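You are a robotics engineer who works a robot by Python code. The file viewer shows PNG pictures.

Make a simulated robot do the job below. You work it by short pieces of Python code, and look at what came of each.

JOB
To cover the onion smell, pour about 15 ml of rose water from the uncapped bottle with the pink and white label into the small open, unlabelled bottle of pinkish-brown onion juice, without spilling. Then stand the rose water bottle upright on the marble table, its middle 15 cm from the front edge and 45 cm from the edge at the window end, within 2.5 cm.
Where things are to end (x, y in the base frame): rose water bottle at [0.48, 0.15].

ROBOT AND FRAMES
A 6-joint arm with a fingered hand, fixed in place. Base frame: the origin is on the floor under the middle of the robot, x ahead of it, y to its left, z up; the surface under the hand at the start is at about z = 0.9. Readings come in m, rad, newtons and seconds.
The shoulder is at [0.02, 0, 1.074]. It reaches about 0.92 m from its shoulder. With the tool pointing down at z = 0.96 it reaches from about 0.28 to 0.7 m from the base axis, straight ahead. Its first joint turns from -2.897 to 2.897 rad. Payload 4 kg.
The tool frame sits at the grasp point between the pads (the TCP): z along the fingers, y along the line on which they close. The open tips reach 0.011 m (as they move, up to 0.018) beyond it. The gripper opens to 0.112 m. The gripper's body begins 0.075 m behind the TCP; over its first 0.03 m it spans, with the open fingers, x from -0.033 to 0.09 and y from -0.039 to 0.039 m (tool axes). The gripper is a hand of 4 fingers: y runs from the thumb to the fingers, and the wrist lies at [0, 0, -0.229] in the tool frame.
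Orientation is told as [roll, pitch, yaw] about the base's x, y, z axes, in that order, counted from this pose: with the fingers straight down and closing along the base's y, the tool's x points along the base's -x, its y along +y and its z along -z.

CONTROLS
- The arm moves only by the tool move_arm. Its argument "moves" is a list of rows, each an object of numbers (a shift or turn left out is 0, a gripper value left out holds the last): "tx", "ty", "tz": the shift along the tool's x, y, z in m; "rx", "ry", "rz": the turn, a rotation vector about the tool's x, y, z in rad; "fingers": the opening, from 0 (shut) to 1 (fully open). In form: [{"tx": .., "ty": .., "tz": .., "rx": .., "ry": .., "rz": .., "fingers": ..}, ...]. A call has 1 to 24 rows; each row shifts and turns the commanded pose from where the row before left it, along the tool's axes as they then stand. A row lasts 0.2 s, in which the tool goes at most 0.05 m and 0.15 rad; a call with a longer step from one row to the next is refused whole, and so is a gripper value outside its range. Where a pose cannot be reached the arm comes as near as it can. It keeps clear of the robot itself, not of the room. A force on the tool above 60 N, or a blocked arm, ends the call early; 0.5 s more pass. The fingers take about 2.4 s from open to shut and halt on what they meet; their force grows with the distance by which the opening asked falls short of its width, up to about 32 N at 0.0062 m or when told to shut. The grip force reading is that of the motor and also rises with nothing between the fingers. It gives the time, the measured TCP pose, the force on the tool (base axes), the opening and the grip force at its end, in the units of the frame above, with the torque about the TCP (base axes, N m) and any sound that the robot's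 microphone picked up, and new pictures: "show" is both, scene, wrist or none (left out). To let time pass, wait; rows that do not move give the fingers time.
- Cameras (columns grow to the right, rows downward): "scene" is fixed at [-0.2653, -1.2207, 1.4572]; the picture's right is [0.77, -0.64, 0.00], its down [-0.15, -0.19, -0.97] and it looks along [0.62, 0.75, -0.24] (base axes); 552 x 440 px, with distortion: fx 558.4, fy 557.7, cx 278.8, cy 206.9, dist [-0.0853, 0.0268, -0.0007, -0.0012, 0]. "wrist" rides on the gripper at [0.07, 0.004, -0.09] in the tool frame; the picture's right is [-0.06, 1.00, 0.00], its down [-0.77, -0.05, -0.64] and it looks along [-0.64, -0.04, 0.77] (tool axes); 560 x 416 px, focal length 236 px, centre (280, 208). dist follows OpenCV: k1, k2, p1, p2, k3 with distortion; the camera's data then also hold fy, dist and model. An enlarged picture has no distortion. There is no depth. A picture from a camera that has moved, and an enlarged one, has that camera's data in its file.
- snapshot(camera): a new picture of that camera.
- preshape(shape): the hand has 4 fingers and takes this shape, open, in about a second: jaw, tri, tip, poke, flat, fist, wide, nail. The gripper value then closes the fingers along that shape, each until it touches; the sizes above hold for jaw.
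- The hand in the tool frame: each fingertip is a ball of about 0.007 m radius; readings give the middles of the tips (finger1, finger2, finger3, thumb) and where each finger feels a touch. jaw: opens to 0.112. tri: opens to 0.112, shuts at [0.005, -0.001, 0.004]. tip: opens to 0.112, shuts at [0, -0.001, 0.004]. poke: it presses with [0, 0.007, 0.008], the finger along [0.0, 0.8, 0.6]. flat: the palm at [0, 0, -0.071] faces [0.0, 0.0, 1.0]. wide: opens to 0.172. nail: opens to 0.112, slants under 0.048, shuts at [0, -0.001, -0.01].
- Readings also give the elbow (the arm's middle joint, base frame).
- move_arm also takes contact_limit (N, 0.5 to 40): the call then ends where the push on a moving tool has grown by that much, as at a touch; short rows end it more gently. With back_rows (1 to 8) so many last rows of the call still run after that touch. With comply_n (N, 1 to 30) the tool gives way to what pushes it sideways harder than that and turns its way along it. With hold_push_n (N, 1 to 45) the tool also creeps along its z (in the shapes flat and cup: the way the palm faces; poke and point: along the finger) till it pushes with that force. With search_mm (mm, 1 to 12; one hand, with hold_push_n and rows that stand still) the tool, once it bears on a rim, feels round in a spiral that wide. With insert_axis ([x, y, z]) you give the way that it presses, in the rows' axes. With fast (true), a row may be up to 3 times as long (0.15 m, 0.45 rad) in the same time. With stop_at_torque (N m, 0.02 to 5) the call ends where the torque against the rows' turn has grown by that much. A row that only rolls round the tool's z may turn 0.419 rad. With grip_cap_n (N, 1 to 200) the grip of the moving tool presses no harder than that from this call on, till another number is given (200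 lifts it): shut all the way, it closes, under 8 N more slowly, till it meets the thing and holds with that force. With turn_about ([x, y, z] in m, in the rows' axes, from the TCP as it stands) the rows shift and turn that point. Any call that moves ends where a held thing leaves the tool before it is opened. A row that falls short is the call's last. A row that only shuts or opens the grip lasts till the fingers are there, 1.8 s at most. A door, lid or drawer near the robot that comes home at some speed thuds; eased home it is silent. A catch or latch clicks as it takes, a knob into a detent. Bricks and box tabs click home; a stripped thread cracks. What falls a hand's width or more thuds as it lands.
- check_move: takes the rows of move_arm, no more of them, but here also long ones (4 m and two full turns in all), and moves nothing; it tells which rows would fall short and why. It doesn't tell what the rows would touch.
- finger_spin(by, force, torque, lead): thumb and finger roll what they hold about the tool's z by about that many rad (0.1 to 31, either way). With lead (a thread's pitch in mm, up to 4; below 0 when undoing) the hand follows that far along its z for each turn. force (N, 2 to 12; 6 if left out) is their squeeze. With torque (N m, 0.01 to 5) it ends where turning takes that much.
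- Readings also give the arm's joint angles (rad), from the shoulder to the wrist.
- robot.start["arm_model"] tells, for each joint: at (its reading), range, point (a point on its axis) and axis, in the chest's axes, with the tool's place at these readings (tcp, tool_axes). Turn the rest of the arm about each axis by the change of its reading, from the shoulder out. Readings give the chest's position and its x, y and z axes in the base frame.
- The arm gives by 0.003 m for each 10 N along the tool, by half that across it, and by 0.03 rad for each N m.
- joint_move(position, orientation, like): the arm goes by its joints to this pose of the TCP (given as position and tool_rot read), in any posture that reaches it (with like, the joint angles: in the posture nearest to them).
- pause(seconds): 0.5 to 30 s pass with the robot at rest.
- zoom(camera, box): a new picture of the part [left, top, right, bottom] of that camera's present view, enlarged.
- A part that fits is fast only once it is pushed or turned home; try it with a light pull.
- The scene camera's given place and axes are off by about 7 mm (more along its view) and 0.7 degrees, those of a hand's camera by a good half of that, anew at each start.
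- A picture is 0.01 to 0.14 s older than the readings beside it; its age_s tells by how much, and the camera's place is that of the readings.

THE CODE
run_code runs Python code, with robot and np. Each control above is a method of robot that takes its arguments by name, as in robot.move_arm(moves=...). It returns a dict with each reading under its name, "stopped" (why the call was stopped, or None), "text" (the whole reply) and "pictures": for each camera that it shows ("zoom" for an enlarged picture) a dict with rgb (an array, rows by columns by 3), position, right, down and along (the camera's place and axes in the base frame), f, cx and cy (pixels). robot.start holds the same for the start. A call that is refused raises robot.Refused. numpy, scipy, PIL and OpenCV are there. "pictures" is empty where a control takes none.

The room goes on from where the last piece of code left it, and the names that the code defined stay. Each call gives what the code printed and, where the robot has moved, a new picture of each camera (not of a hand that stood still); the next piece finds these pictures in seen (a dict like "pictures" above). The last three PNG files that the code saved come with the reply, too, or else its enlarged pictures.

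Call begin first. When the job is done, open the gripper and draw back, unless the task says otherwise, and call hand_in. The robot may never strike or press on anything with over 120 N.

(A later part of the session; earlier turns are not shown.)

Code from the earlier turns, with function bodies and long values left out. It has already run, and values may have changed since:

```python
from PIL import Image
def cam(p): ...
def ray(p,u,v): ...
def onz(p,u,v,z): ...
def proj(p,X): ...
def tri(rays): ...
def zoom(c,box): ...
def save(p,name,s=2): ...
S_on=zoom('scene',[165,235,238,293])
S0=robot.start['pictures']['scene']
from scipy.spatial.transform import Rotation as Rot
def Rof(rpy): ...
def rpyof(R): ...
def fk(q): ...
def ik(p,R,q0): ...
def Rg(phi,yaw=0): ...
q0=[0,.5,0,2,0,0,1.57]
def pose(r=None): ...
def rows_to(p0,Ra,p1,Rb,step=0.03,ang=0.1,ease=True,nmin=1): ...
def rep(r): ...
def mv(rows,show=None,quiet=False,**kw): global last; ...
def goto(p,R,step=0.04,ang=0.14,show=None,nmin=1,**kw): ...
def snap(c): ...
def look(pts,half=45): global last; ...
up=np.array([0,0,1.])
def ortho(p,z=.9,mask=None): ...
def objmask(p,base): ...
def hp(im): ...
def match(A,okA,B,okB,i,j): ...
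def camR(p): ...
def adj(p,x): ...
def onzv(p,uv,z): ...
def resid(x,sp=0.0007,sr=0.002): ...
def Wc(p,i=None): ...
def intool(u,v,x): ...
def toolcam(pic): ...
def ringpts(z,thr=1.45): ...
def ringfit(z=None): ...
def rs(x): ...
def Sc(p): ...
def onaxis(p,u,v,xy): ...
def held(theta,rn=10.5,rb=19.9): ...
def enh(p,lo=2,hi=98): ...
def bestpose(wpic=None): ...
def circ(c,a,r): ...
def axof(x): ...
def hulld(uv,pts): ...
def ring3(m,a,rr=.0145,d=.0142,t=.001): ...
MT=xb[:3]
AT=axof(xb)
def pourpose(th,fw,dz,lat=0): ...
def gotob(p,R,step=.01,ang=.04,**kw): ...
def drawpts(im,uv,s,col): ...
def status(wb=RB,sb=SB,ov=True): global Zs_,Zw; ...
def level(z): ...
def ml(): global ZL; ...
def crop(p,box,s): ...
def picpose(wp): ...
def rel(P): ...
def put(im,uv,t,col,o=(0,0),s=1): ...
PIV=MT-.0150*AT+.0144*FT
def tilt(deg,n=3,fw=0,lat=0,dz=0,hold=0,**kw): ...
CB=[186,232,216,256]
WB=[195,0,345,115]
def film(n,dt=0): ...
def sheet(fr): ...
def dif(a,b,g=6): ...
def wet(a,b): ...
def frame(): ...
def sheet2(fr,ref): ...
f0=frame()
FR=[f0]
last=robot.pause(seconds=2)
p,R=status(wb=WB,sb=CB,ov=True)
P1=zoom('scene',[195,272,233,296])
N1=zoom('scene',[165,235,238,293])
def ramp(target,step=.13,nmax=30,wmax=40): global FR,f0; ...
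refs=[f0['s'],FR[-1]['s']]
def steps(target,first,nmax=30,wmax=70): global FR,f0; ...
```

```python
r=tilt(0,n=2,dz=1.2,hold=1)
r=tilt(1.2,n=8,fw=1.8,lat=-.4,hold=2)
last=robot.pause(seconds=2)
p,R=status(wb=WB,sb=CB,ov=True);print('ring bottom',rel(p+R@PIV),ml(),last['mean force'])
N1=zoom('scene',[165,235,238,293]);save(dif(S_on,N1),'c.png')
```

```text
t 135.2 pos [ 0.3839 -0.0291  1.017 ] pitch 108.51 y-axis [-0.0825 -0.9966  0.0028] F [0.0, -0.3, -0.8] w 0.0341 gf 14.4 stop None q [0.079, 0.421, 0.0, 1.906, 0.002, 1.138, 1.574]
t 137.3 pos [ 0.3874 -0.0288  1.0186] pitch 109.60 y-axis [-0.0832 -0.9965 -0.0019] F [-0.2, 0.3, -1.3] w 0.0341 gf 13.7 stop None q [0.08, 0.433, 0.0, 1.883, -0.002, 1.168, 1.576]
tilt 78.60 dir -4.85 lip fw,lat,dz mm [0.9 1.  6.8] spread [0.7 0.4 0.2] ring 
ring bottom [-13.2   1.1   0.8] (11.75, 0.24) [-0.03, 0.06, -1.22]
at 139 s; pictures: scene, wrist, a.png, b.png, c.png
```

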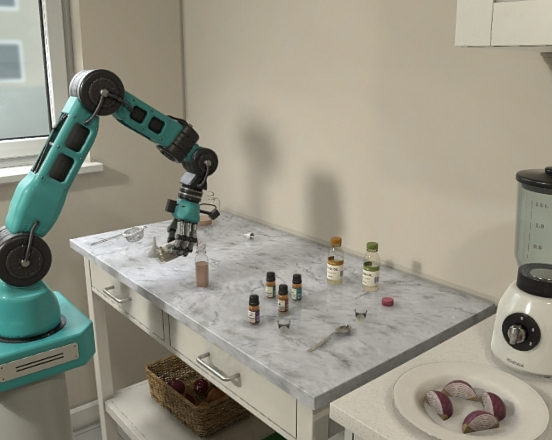

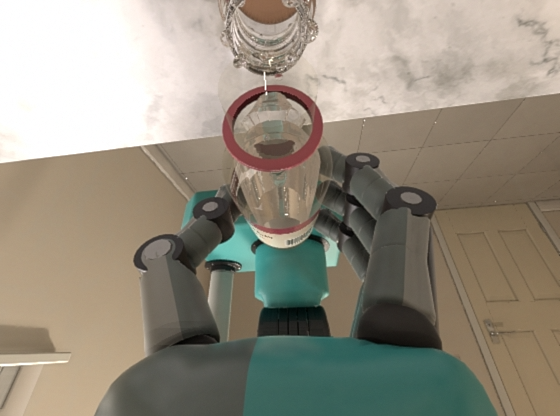

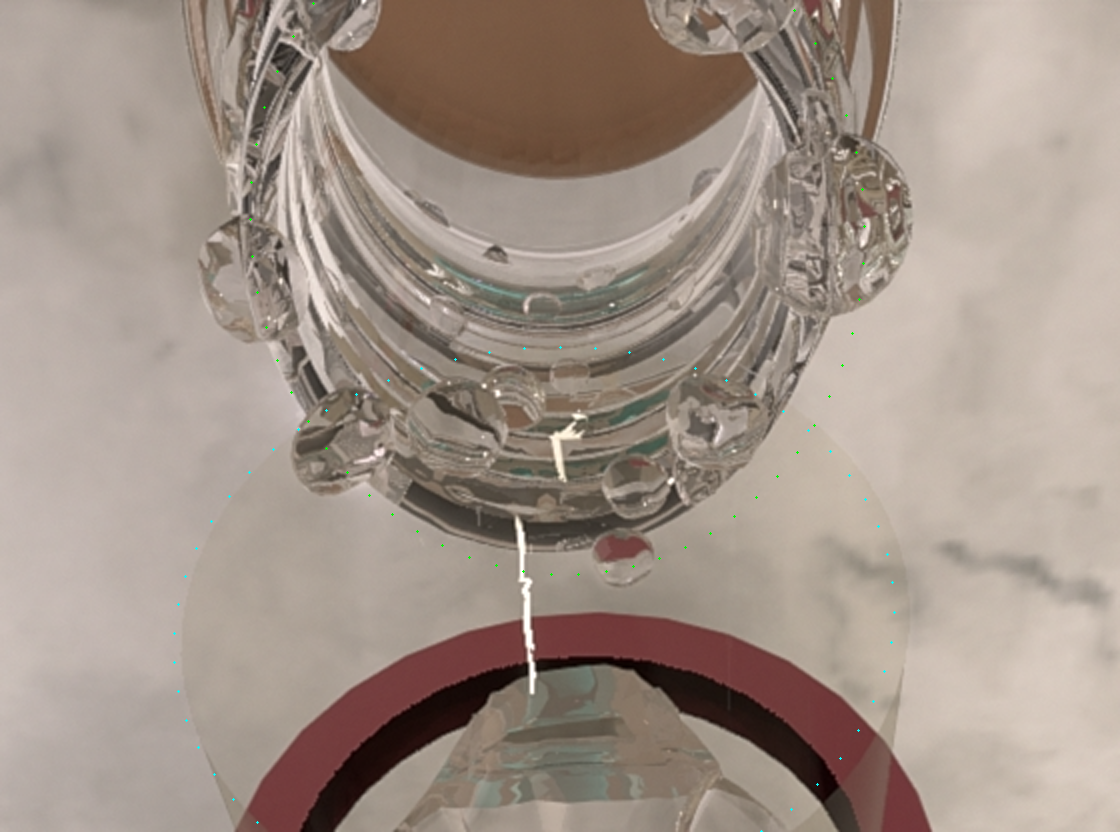

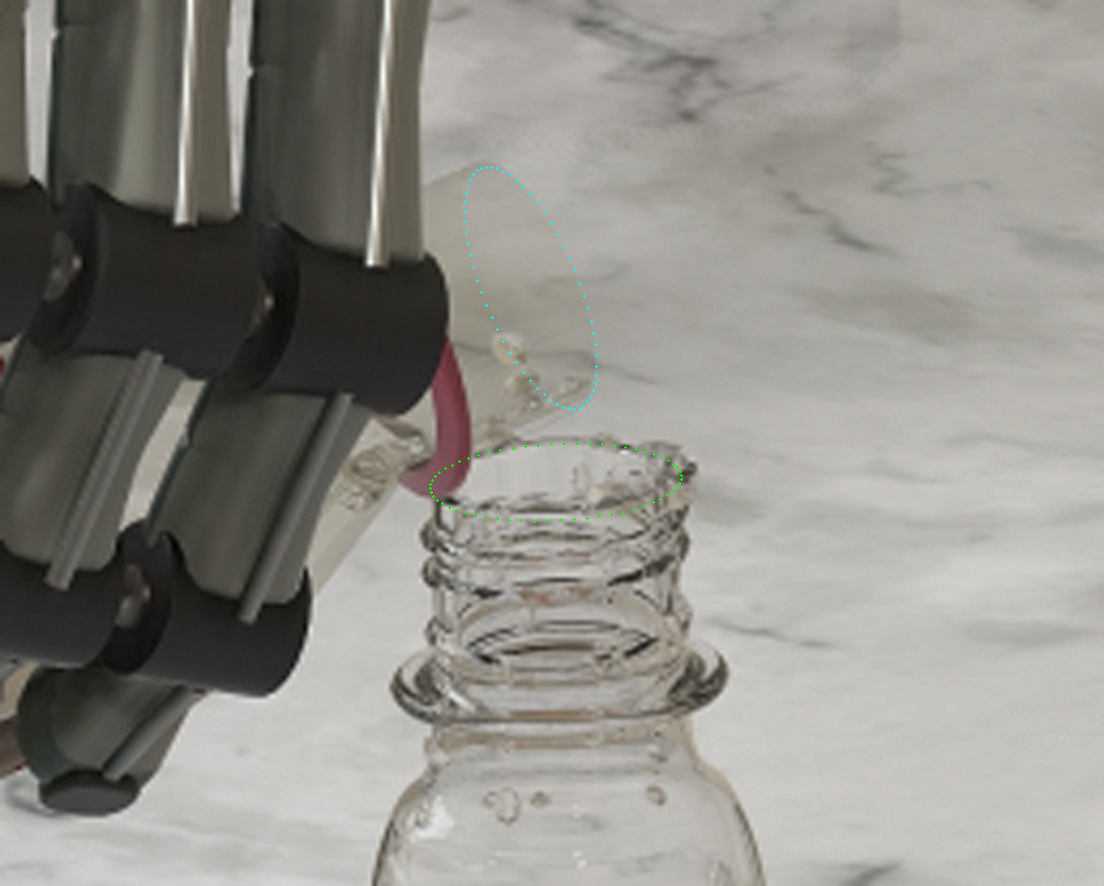

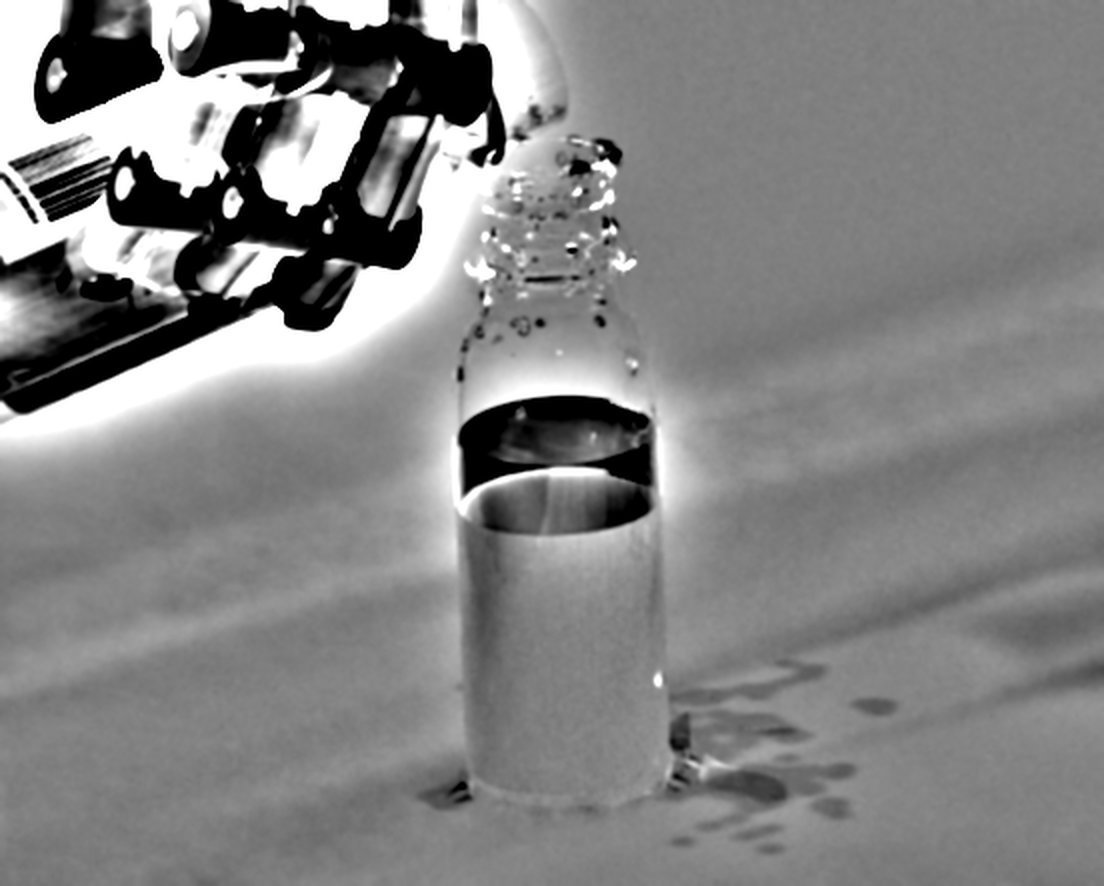

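```python
refs+= [FR[-1]['s']]
def steps(target,first,nmax=30,wmax=90):
    global FR,f0
    f0=frame();refs.append(f0['s']);FR=[f0];print(f0['th'],f0['lip'],f0['ml'])
    r=tilt(first,n=8,quiet=True);since=0
    for k in range(nmax):
        f=frame();f['t']=last['time'];FR.append(f);wn=min(wet(q,f['s']) for q in refs[-4:])
        print(last['time'],since,round(f['th'],2),f['lip'],round(f['ml'],2),wn)
        if f['ml']>target or wn>wmax: break
        since+=1
        if since>=3 and FR[-1]['ml']-FR[-2]['ml']<.25 and FR[-1]['ml']-FR[-3]['ml']<.6:
            r=tilt(.35,n=3,quiet=True);since=0
        else: r=mv([{},{}],quiet=True)
    r=tilt(-2.5,n=2,dz=.5,hold=3)
    f=frame();print(f['ml'],min(wet(q,f['s']) for q in refs[-4:]))
    sheet2(FR,f0['s'])
steps(14.8,1.4)
```

```text
78.58768869811891 [0.6 1.5 6.9] 11.664513611291865
141.0 0 79.64 [1.5 0.1 6.9] 11.66 1
141.7 1 79.65 [1.4 0.1 6.9] 11.66 1
142.2 2 79.65 [1.4 0.1 6.9] 11.66 0
143.1 0 80.38 [1.7 1.  6.3] 11.75 1
144.0 1 80.38 [1.7 1.  6.3] 12.83 18
144.9 2 80.38 [1.7 1.  6.3] 13.19 22
145.4 3 80.38 [1.7 1.  6.3] 12.83 0
146.1 0 80.38 [1.7 1.  6.3] 12.83 0
146.6 1 80.38 [1.7 1.  6.3] 12.56 0
147.1 2 80.38 [1.7 1.  6.3] 12.56 0
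148.1 0 81.0 [-0.4 -0.2  6.2] 13.64 0
149.0 1 81.0 [-0.4 -0.2  6.1] 14.72 130
t 150.5 pos [ 0.3849 -0.0291  1.0197] pitch 109.88 y-axis [-0.0832 -0.9965  0.0009] F [-0.5, 0.3, -0.3] w 0.0341 gf 13.9 stop None q [0.079, 0.433, 0.0, 1.88, -0.002, 1.175, 1.576]
16.24059202802944 189
at 151 s; pictures: scene, wrist, a.png, b.png, c.png
```

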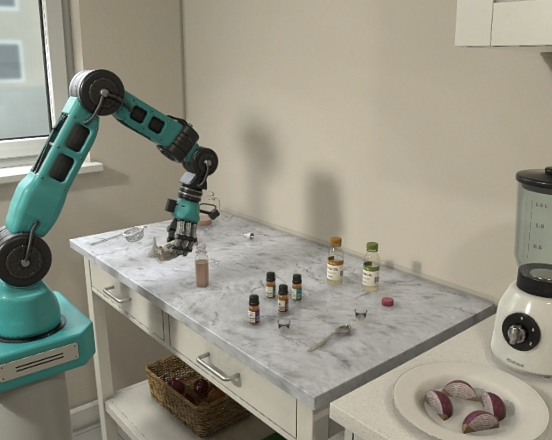

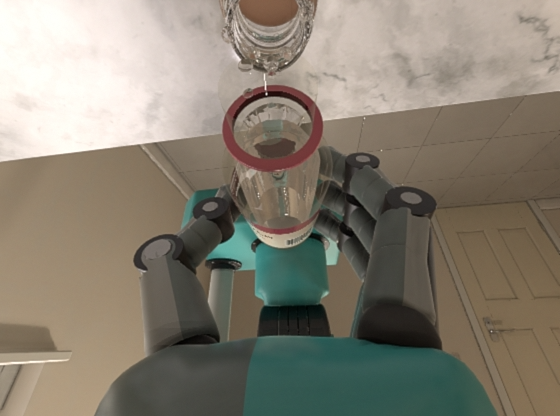

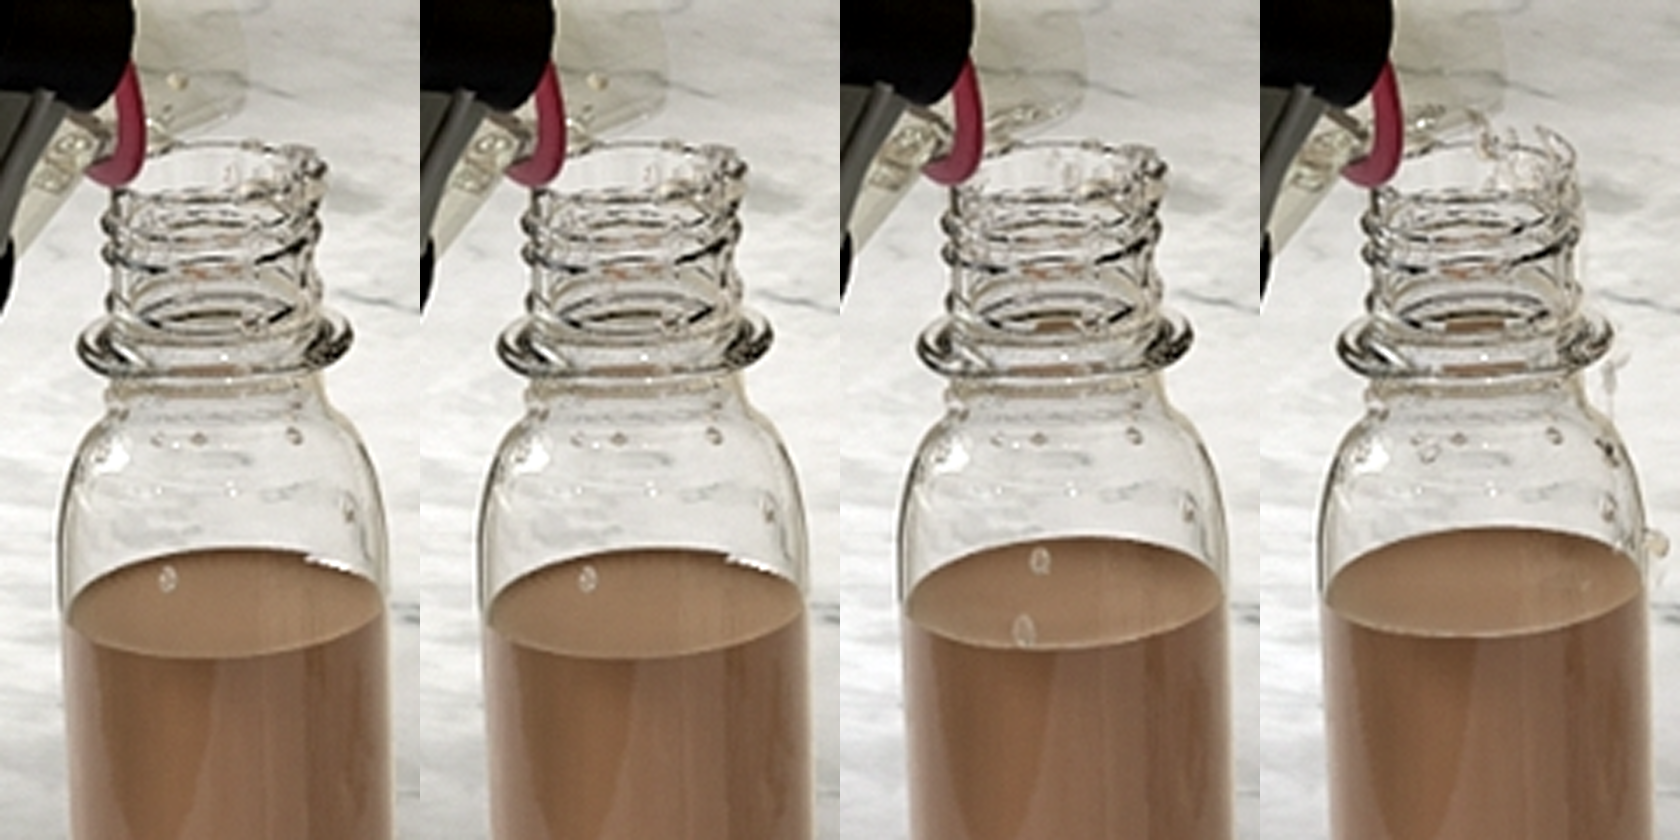

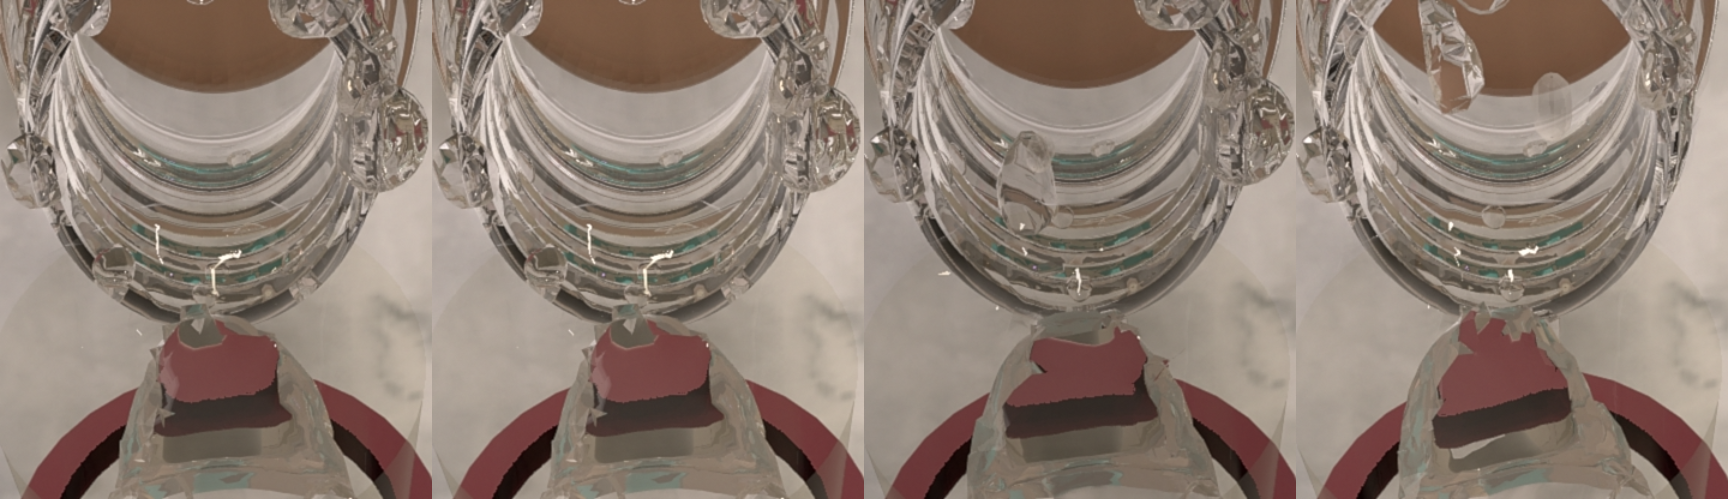

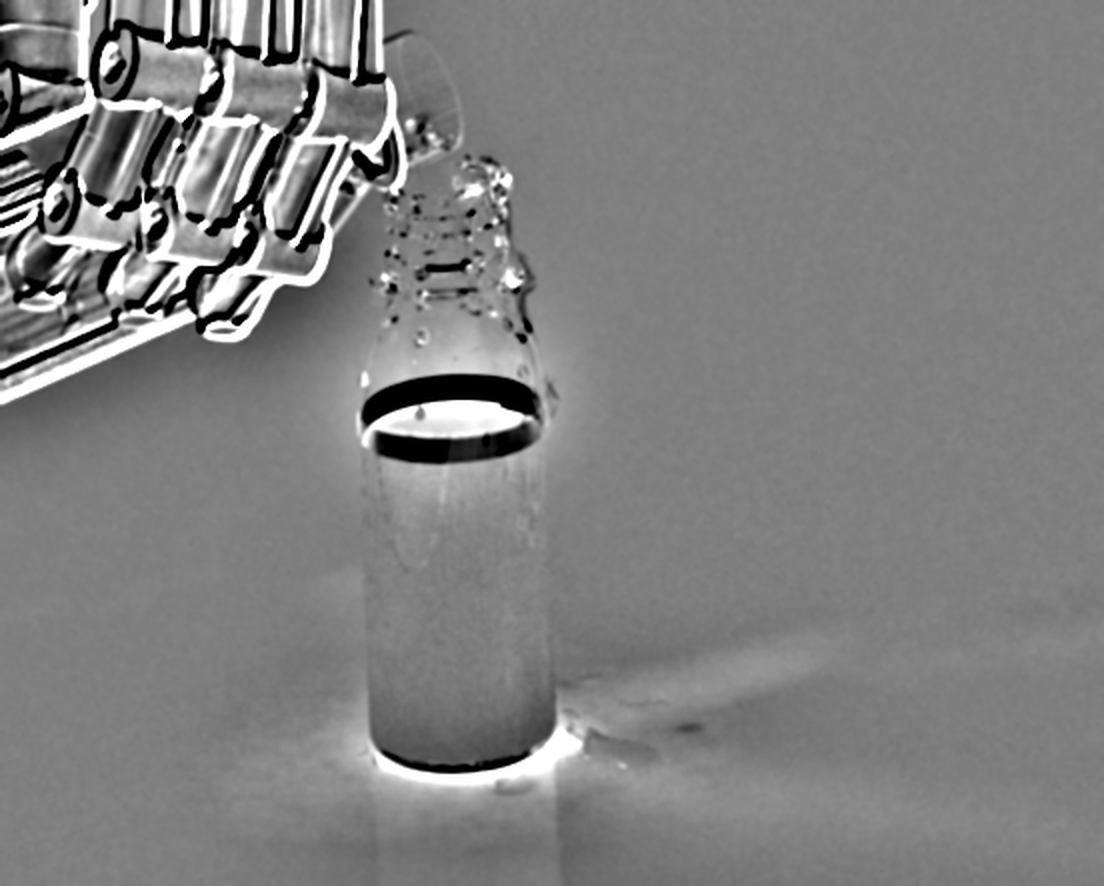

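```python
r=tilt(-4,n=6,dz=3,hold=2)
last=robot.pause(seconds=2);print(ml())
r=gotob(*pourpose(60,-.002,.035),step=.006,ang=.03)
last=robot.pause(seconds=2);print(ml())
r=gotob(*pourpose(45,-.004,.125),step=.012,ang=.04)
last=robot.pause(seconds=2);print(ml(),ringfit())
N1=zoom('scene',[165,235,238,293]);save(N1,'a.png');save(dif(S_on,N1),'b.png')
save(zoom('wrist',[190,10,370,145]),'c.png')
```

```text
t 152.3 pos [ 0.387  -0.0292  1.0185] pitch 105.64 y-axis [-0.0825 -0.9966  0.    ] F [-0.3, -0.1, -0.9] w 0.0341 gf 14.1 stop None q [0.08, 0.394, 0.0, 1.93, -0.002, 1.091, 1.574]
(15.7, 0.25)
t 157.3 pos [ 0.3857 -0.0304  1.0222] pitch 91.09 y-axis [-0.0776 -0.997  -0.002 ] F [0.8, -0.2, -0.9] w 0.0341 gf 14.3 stop None q [0.082, 0.257, 0.0, 2.11, -0.002, 0.796, 1.566]
(15.7, 0.25)
t 161.8 pos [ 0.3947 -0.0313  1.0974] pitch 75.79 y-axis [-0.0778 -0.997  -0.0029] F [0.2, -0.3, -0.9] w 0.0341 gf 14.7 stop None q [0.087, 0.037, 0.0, 2.145, -0.007, 0.709, 1.566]
(15.7, 0.24) [266.3 285.3 226.5 261.9]
at 164 s; pictures: scene, wrist, a.png, b.png, c.png
```

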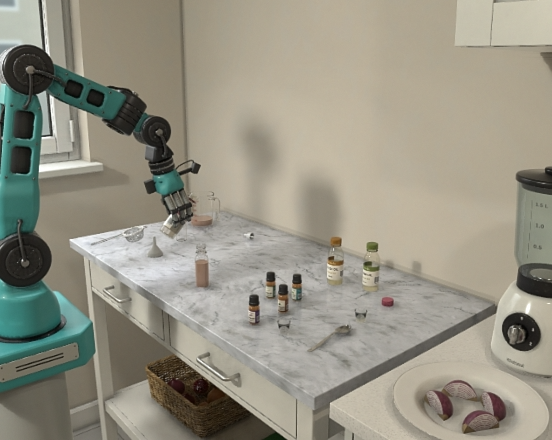

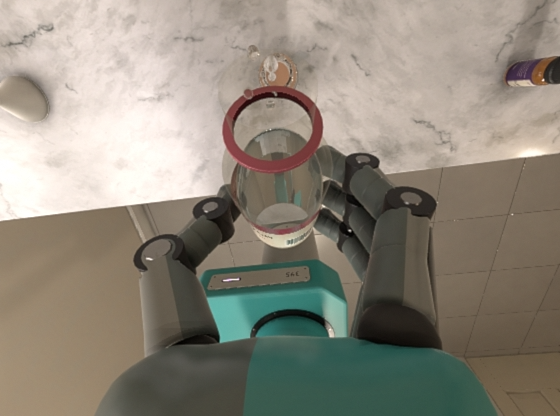

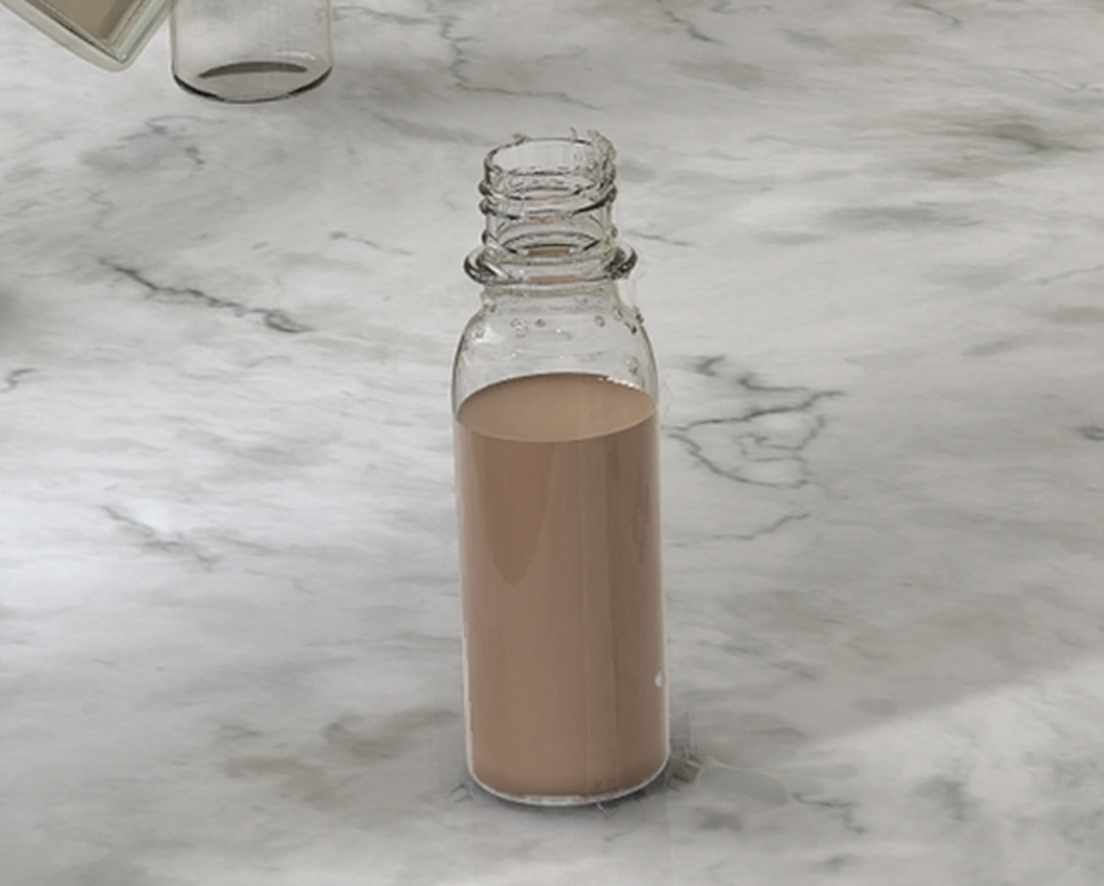

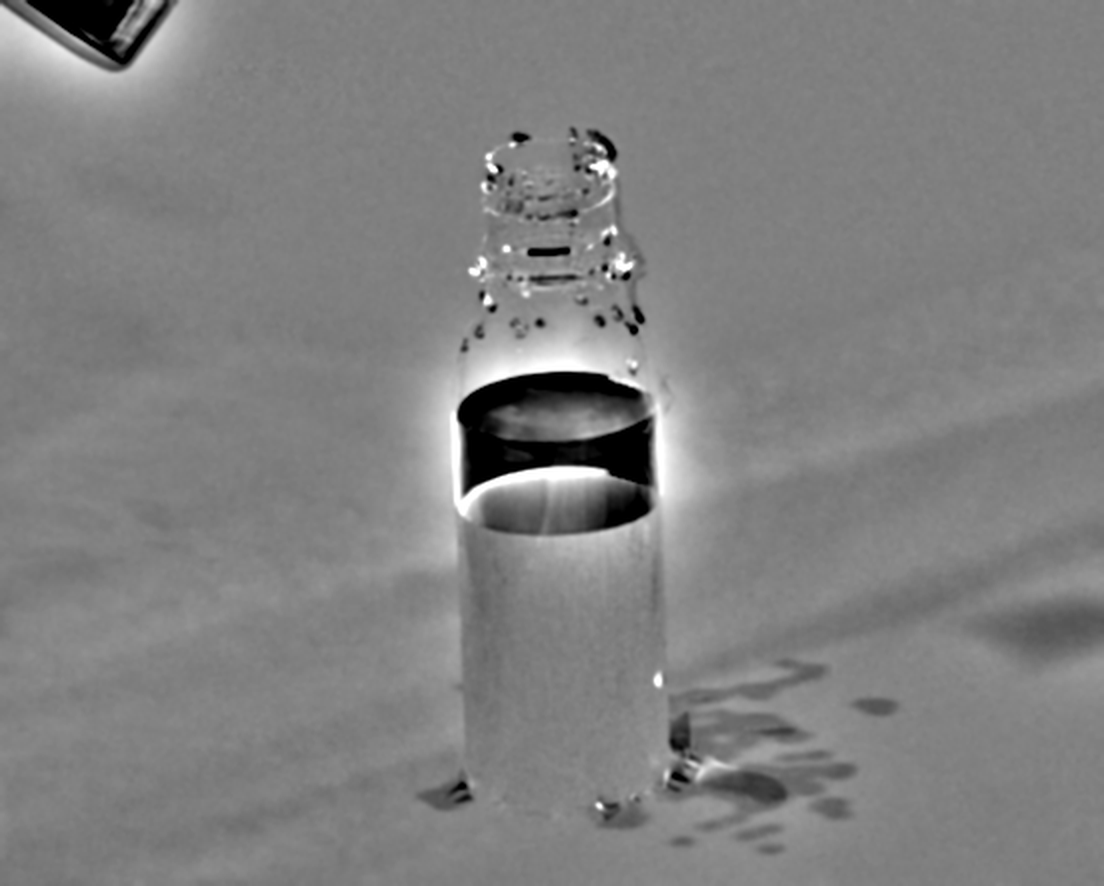

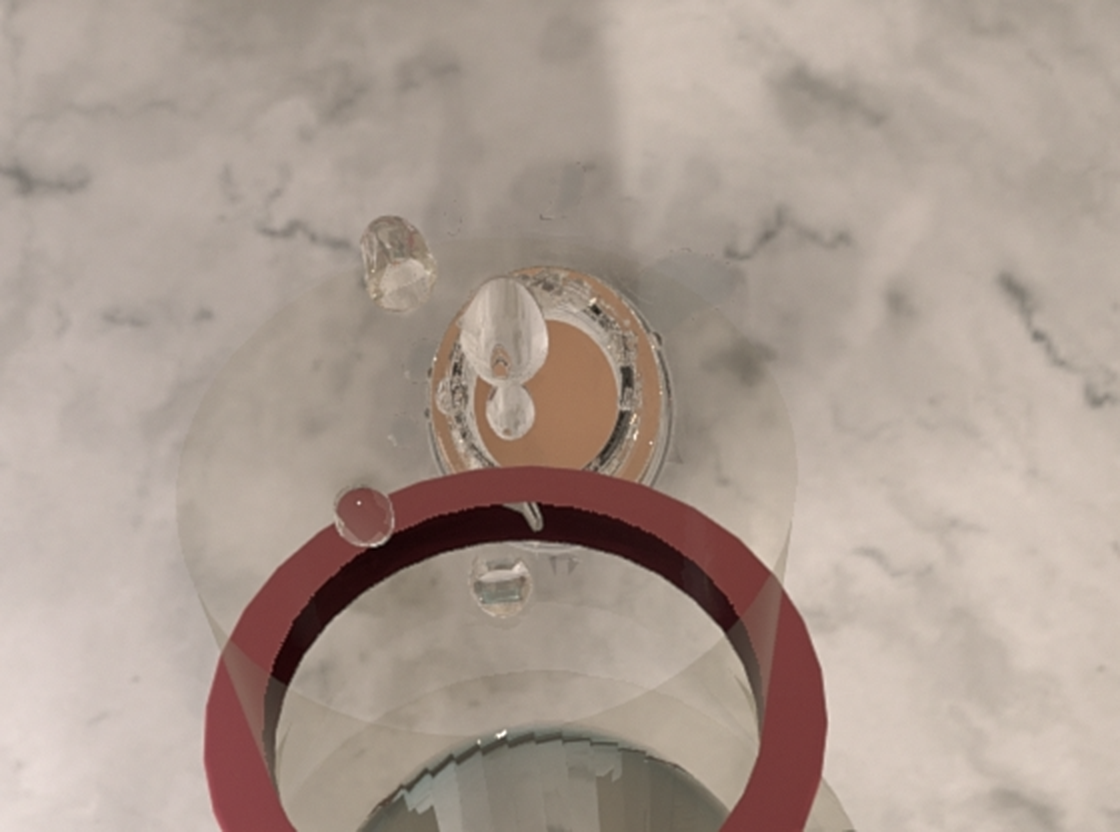

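```python
RP=Rg(31.3,17)
BT=MT-.1222*AT
PL=np.array([.48,.15,.9015])-RP@BT;print(PL,BT)
p0,Ra,_=bestpose(snap('wrist'));p1=PL+np.array([0,0,.14])
for t in np.linspace(0,1,5):
    P=p0+(p1-p0)*t;Q=Ra@Rot.from_rotvec(Rot.from_matrix(Ra.T@RP).as_rotvec()*t).as_matrix()
    print(P,circ(P+Q@BT,Q@AT,.021)[:,2].min(),ik(P,Q,q0))
r=gotob(p1,RP,step=.02,ang=.06)
r=gotob(PL+np.array([0,0,.02]),RP,step=.015)
last=robot.pause(seconds=2);print(last['mean force'],ringfit())
p,R,ps=bestpose(snap('wrist'));print('base',p+R@BT,'axis',R@AT)
Z=zoom('scene',[120,190,220,280]);save(Z,'a.png')
```

```text
[0.4796 0.1484 0.9518] [-0.0426 -0.0014  0.0269]
[ 0.3952 -0.0309  1.0976] 1.0463288184265125 (array([ 0.0872,  0.0367,  0.    ,  2.1435, -0.0077,  0.712 ,  1.5673]), np.float64(3.4584619762971914e-14))
[0.4163 0.014  1.0962] 1.042095439499588 (array([-0.013 ,  0.0077,  0.    ,  2.2402, -0.031 ,  0.451 ,  1.5959]), np.float64(1.1541601154198141e-08))
[0.4374 0.0588 1.0947] 1.0398349023519038 (array([-0.1229,  0.0161,  0.    ,  2.3277, -0.0236,  0.1601,  1.6079]), np.float64(4.77640061637737e-15))
[0.4585 0.1036 1.0933] 1.039610414542758 (array([-0.233 ,  0.0692,  0.    ,  2.3976,  0.0015, -0.1573,  1.6107]), np.float64(1.6021023350044627e-12))
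[0.4796 0.1484 1.0918] 1.0413915263358782 (array([-0.3324,  0.1688,  0.    ,  2.4385,  0.0346, -0.4897,  1.6056]), np.float64(7.0035031170634066e-09))
t 168.7 pos [0.4785 0.1469 1.0924] pitch 31.73 y-axis [ 0.2885 -0.9575  0.0037] F [-0.1, 0.6, -1.9] w 0.0341 gf 14.0 stop None q [-0.339, 0.164, 0.0, 2.436, 0.047, -0.475, 1.614]
t 171.6 pos [0.4798 0.1487 0.9701] pitch 31.27 y-axis [ 0.2965 -0.955  -0.0021] F [0.1, 0.8, -0.7] w 0.0338 gf 14.0 stop None q [-0.335, 0.541, 0.0, 2.536, 0.049, -0.958, 1.63]
[0.03, -0.02, -1.01] [266.6 287.1 231.3 262.9]
base [0.4802 0.1512 0.9204] axis [ 0.0056 -0.0014  1.    ]
at 174 s; pictures: scene, wrist, a.png
```

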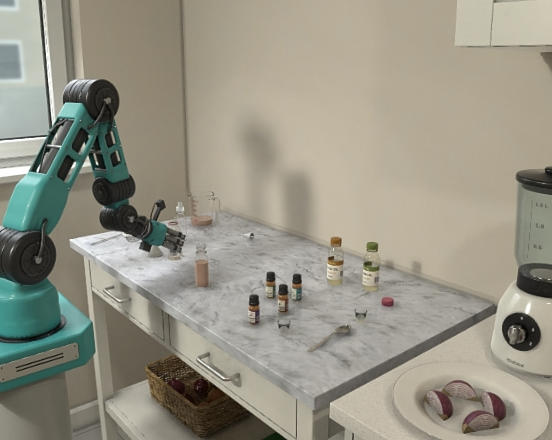

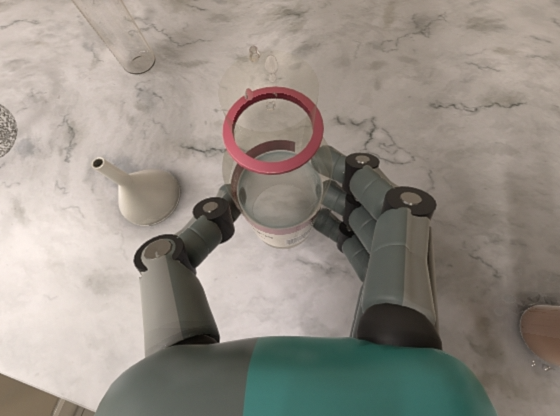

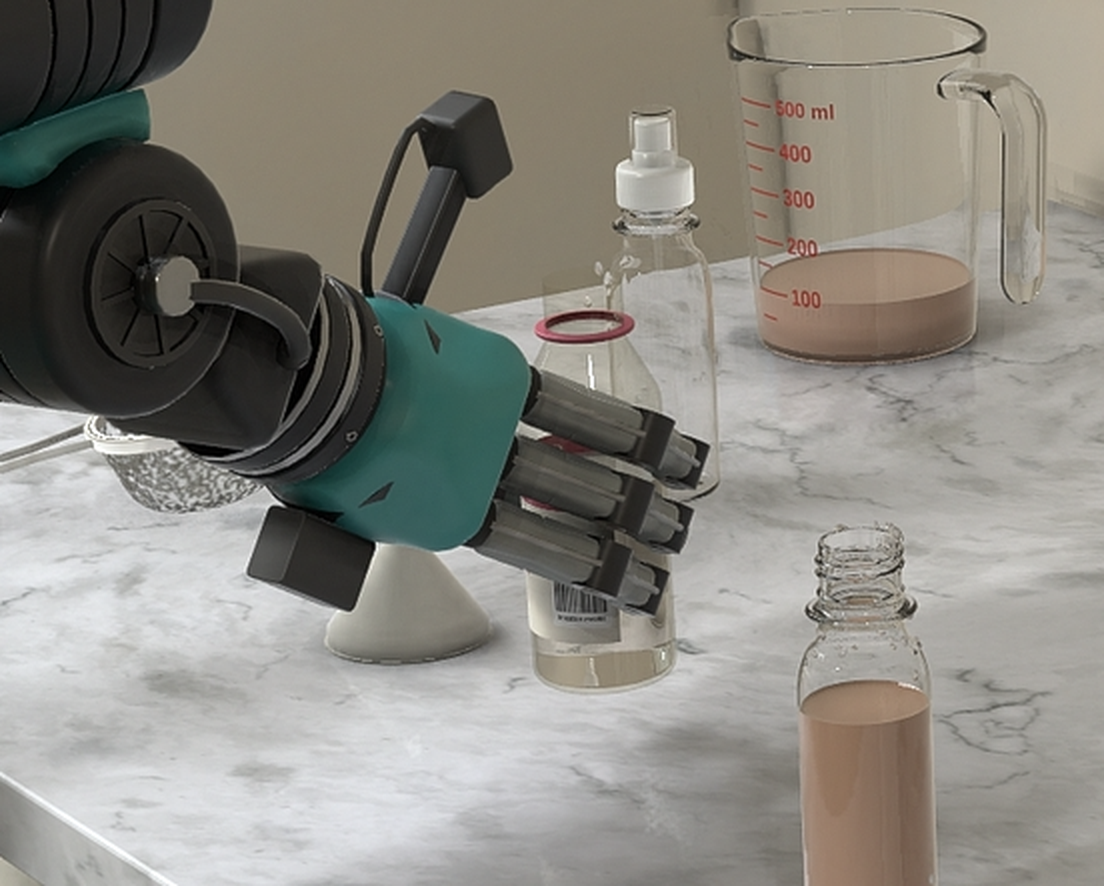

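```python
r=mv([{'ry':-np.radians(.4)}]*2,turn_about=[float(v) for v in BT])
p,R=pose();d=R.T@(-up)
rows=[dict(tx=float(d[0]*s),ty=float(d[1]*s),tz=float(d[2]*s)) for s in [.002]*7+[.0007]*14]
r=mv(rows,contact_limit=2)
last=robot.pause(seconds=1.5);print(last['mean force'],ringfit())
p,R,ps=bestpose(snap('wrist'));print('base',p+R@BT,'axis',R@AT)
Z=zoom('scene',[140,205,215,272]);save(Z,'a.png')
```

```text
t 174.3 pos [0.4818 0.1497 0.9704] pitch 31.79 y-axis [ 0.2967 -0.955   0.0021] F [0.1, 0.9, -0.7] w 0.0338 gf 14.0 stop None q [-0.337, 0.538, 0.0, 2.529, 0.054, -0.941, 1.632]
STOPPED time: 178.4
position: [0.4826, 0.1495, 0.9504]
tool_rot: [0.008, 1.018, -2.836]
wrist_force: [0.8, 0.1, 0.4]
ft_torque: [-0.02, 0.02, 0.02]
grip_width: 0.0341
grip_force: 14.1
shape: jaw
fingertips: [[0.0188, 0.0226, 0.0042], [0.0, 0.0239, 0.0042], [-0.0195, 0.0223, 0.0043], [-0.0002, -0.0264, 0.0024]]
touch: [[0.0176, 0.0185, 0.002], [-0.0009, 0.0201, 0.0042], [-0.018, 0.0182, 0.0063], [0.0003, -0.0205, 0.0028]]
joint angles: [-0.339, 0.604, 0.0, 2.527, 0.065, -1.004, 1.642]
elbow: [0.2559, 0.0843, 1.374]
joints allow a turn about the tool's z of: [1.396, -4.538]
chest position: [0.0006, -0.0001, 1.0746]
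chest axes: [[1.0, 0.0, 0.0], [0.0, 1.0, 0.0], [0.0, 0.0, 1.0]]
stopped in row 18: the force on the tool changed by as much as was asked; the commanded pose now lies on the row's line, as far along as the tool got
t 178.4 pos [0.4826 0.1495 0.9504] pitch 31.67 y-axis [ 0.2944 -0.9557  0.0042] F [0.8, 0.1, 0.4] w 0.0341 gf 14.1 stop stopped in row 18: the force on the tool changed by as much as was asked; the commanded pose now lies on the row's line, as far along as the tool got q [-0.339, 0.604, 0.0, 2.527, 0.065, -1.004, 1.642]
[-0.2, -0.18, 0.57] [265.3 280.5 228.3 262.6]
base [0.4828 0.1505 0.9005] axis [0.0116 0.0065 0.9999]
at 180 s; pictures: scene, wrist, a.png
```

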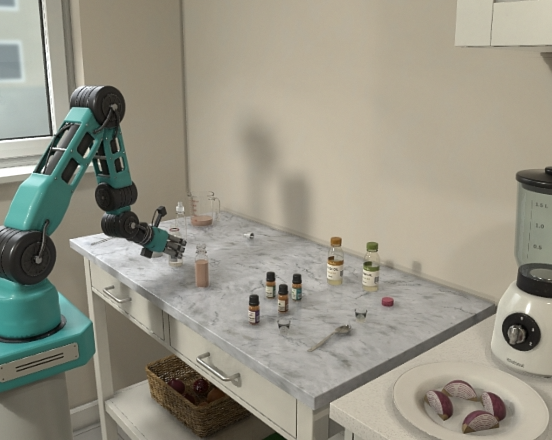

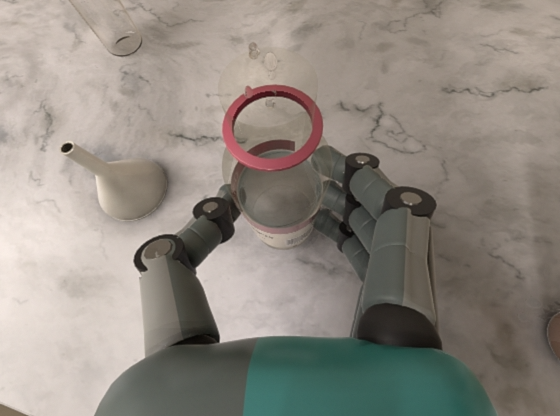

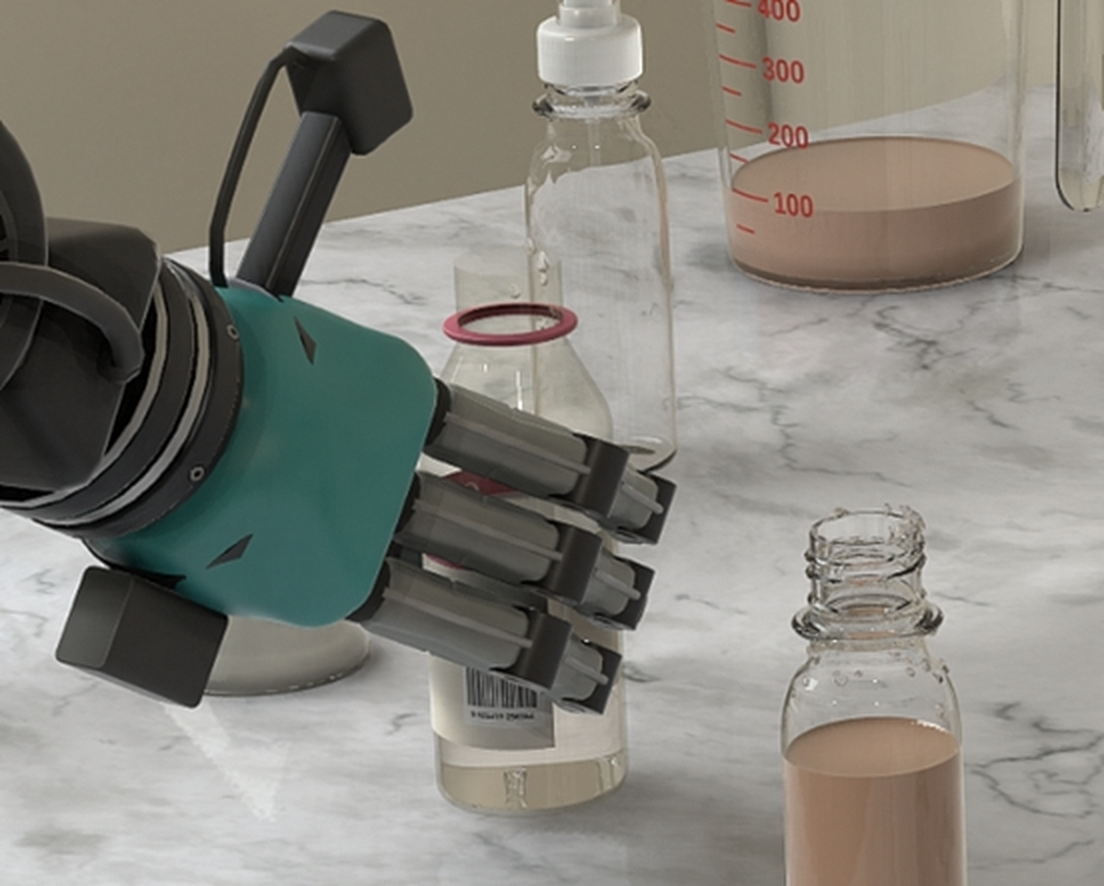

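```python
r=mv([{'fingers':0.0},{}],grip_cap_n=4)
r=mv([{'fingers':0.40},{}])
r=mv([{'fingers':0.75},{}]);print(r.get('touch'),r['fingertips'])
last=robot.pause(seconds=1);print(last['mean force'],ringfit())
```

```text
t 180.7 pos [0.4826 0.1495 0.9505] pitch 31.67 y-axis [ 0.2944 -0.9557  0.0042] F [-0.3, 0.4, 0.6] w 0.035 gf 5.3 stop None q [-0.339, 0.604, 0.0, 2.527, 0.065, -1.004, 1.642]
t 182.0 pos [0.4827 0.1496 0.9503] pitch 31.84 y-axis [ 0.2968 -0.9549  0.0026] F [0.6, 0.7, -0.2] w 0.0447 gf 0.0 stop None q [-0.339, 0.604, 0.0, 2.527, 0.063, -1.005, 1.642]
t 183.6 pos [0.4827 0.1496 0.9503] pitch 31.84 y-axis [ 0.2968 -0.9549  0.0026] F [0.0, -0.5, -1.1] w 0.0843 gf 0.0 stop None q [-0.339, 0.604, 0.0, 2.527, 0.063, -1.005, 1.642]
None [[0.0189, 0.0496, 0.0052], [-0.0006, 0.0496, 0.0048], [-0.0191, 0.0493, 0.0058], [0.0005, -0.0495, 0.0025]]
[0.04, 0.12, 0.25] [261.5 275.4 228.3 262.1]
at 185 s; pictures: scene, wrist, 404_zoom.png
```

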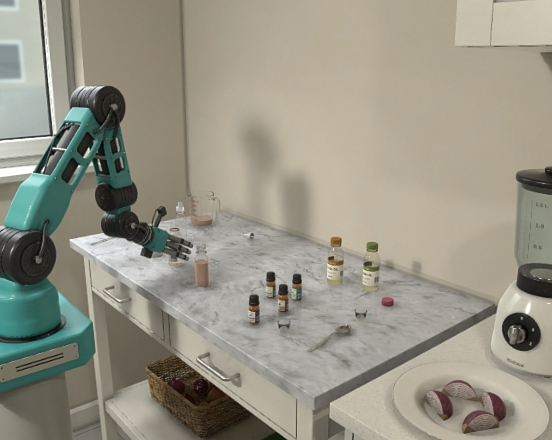

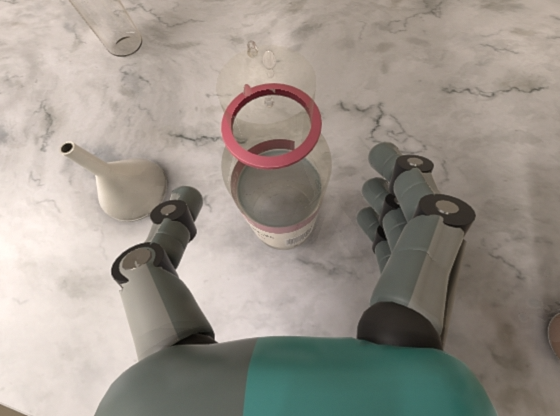

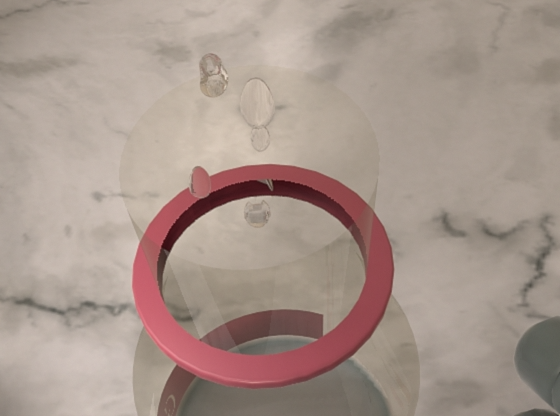

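```python
p,R=pose();back=-np.array([np.cos(np.radians(17)),np.sin(np.radians(17)),0])
r=goto(p+.14*up+.008*back,R,step=.02)
last=robot.pause(seconds=.5);Wf=snap('wrist');Wz=zoom('wrist',[200,200,360,320])
r=goto([.44,.10,1.22],Rg(70,12))
r=mv([{'fingers':1.0}])
last=robot.pause(seconds=2)
Zf=zoom('scene',[140,212,213,270]);save(Zf,'a.png')
Wf2=snap('wrist');save(Wf2,'b.png')
Sf=snap('scene');save(np.hstack([S0['rgb'],Sf['rgb']]),'c.png',1.5)
print(ml())
```

```text
t 187.4 pos [0.4741 0.1474 1.0918] pitch 31.84 y-axis [ 0.2968 -0.9549  0.0026] F [-0.7, 0.8, -0.1] w 0.0843 gf 0.0 stop None q [-0.332, 0.155, 0.0, 2.45, 0.031, -0.48, 1.599]
t 190.0 pos [0.4401 0.0999 1.2212] pitch 70.00 y-axis [ 0.2061 -0.9785  0.    ] F [-0.1, -0.1, -0.7] w 0.0843 gf 0.1 stop None q [-0.243, 0.035, 0.0, 1.742, 0.021, 1.014, 1.587]
t 190.9 pos [0.44   0.0995 1.2209] pitch 69.89 y-axis [ 0.2064 -0.9785 -0.0009] F [1.0, -0.2, -0.7] w 0.112 gf 0.1 stop None q [-0.243, 0.035, 0.0, 1.744, 0.021, 1.012, 1.585]
(15.7, 0.23)
at 193 s; pictures: scene, wrist, a.png, b.png, c.png
```

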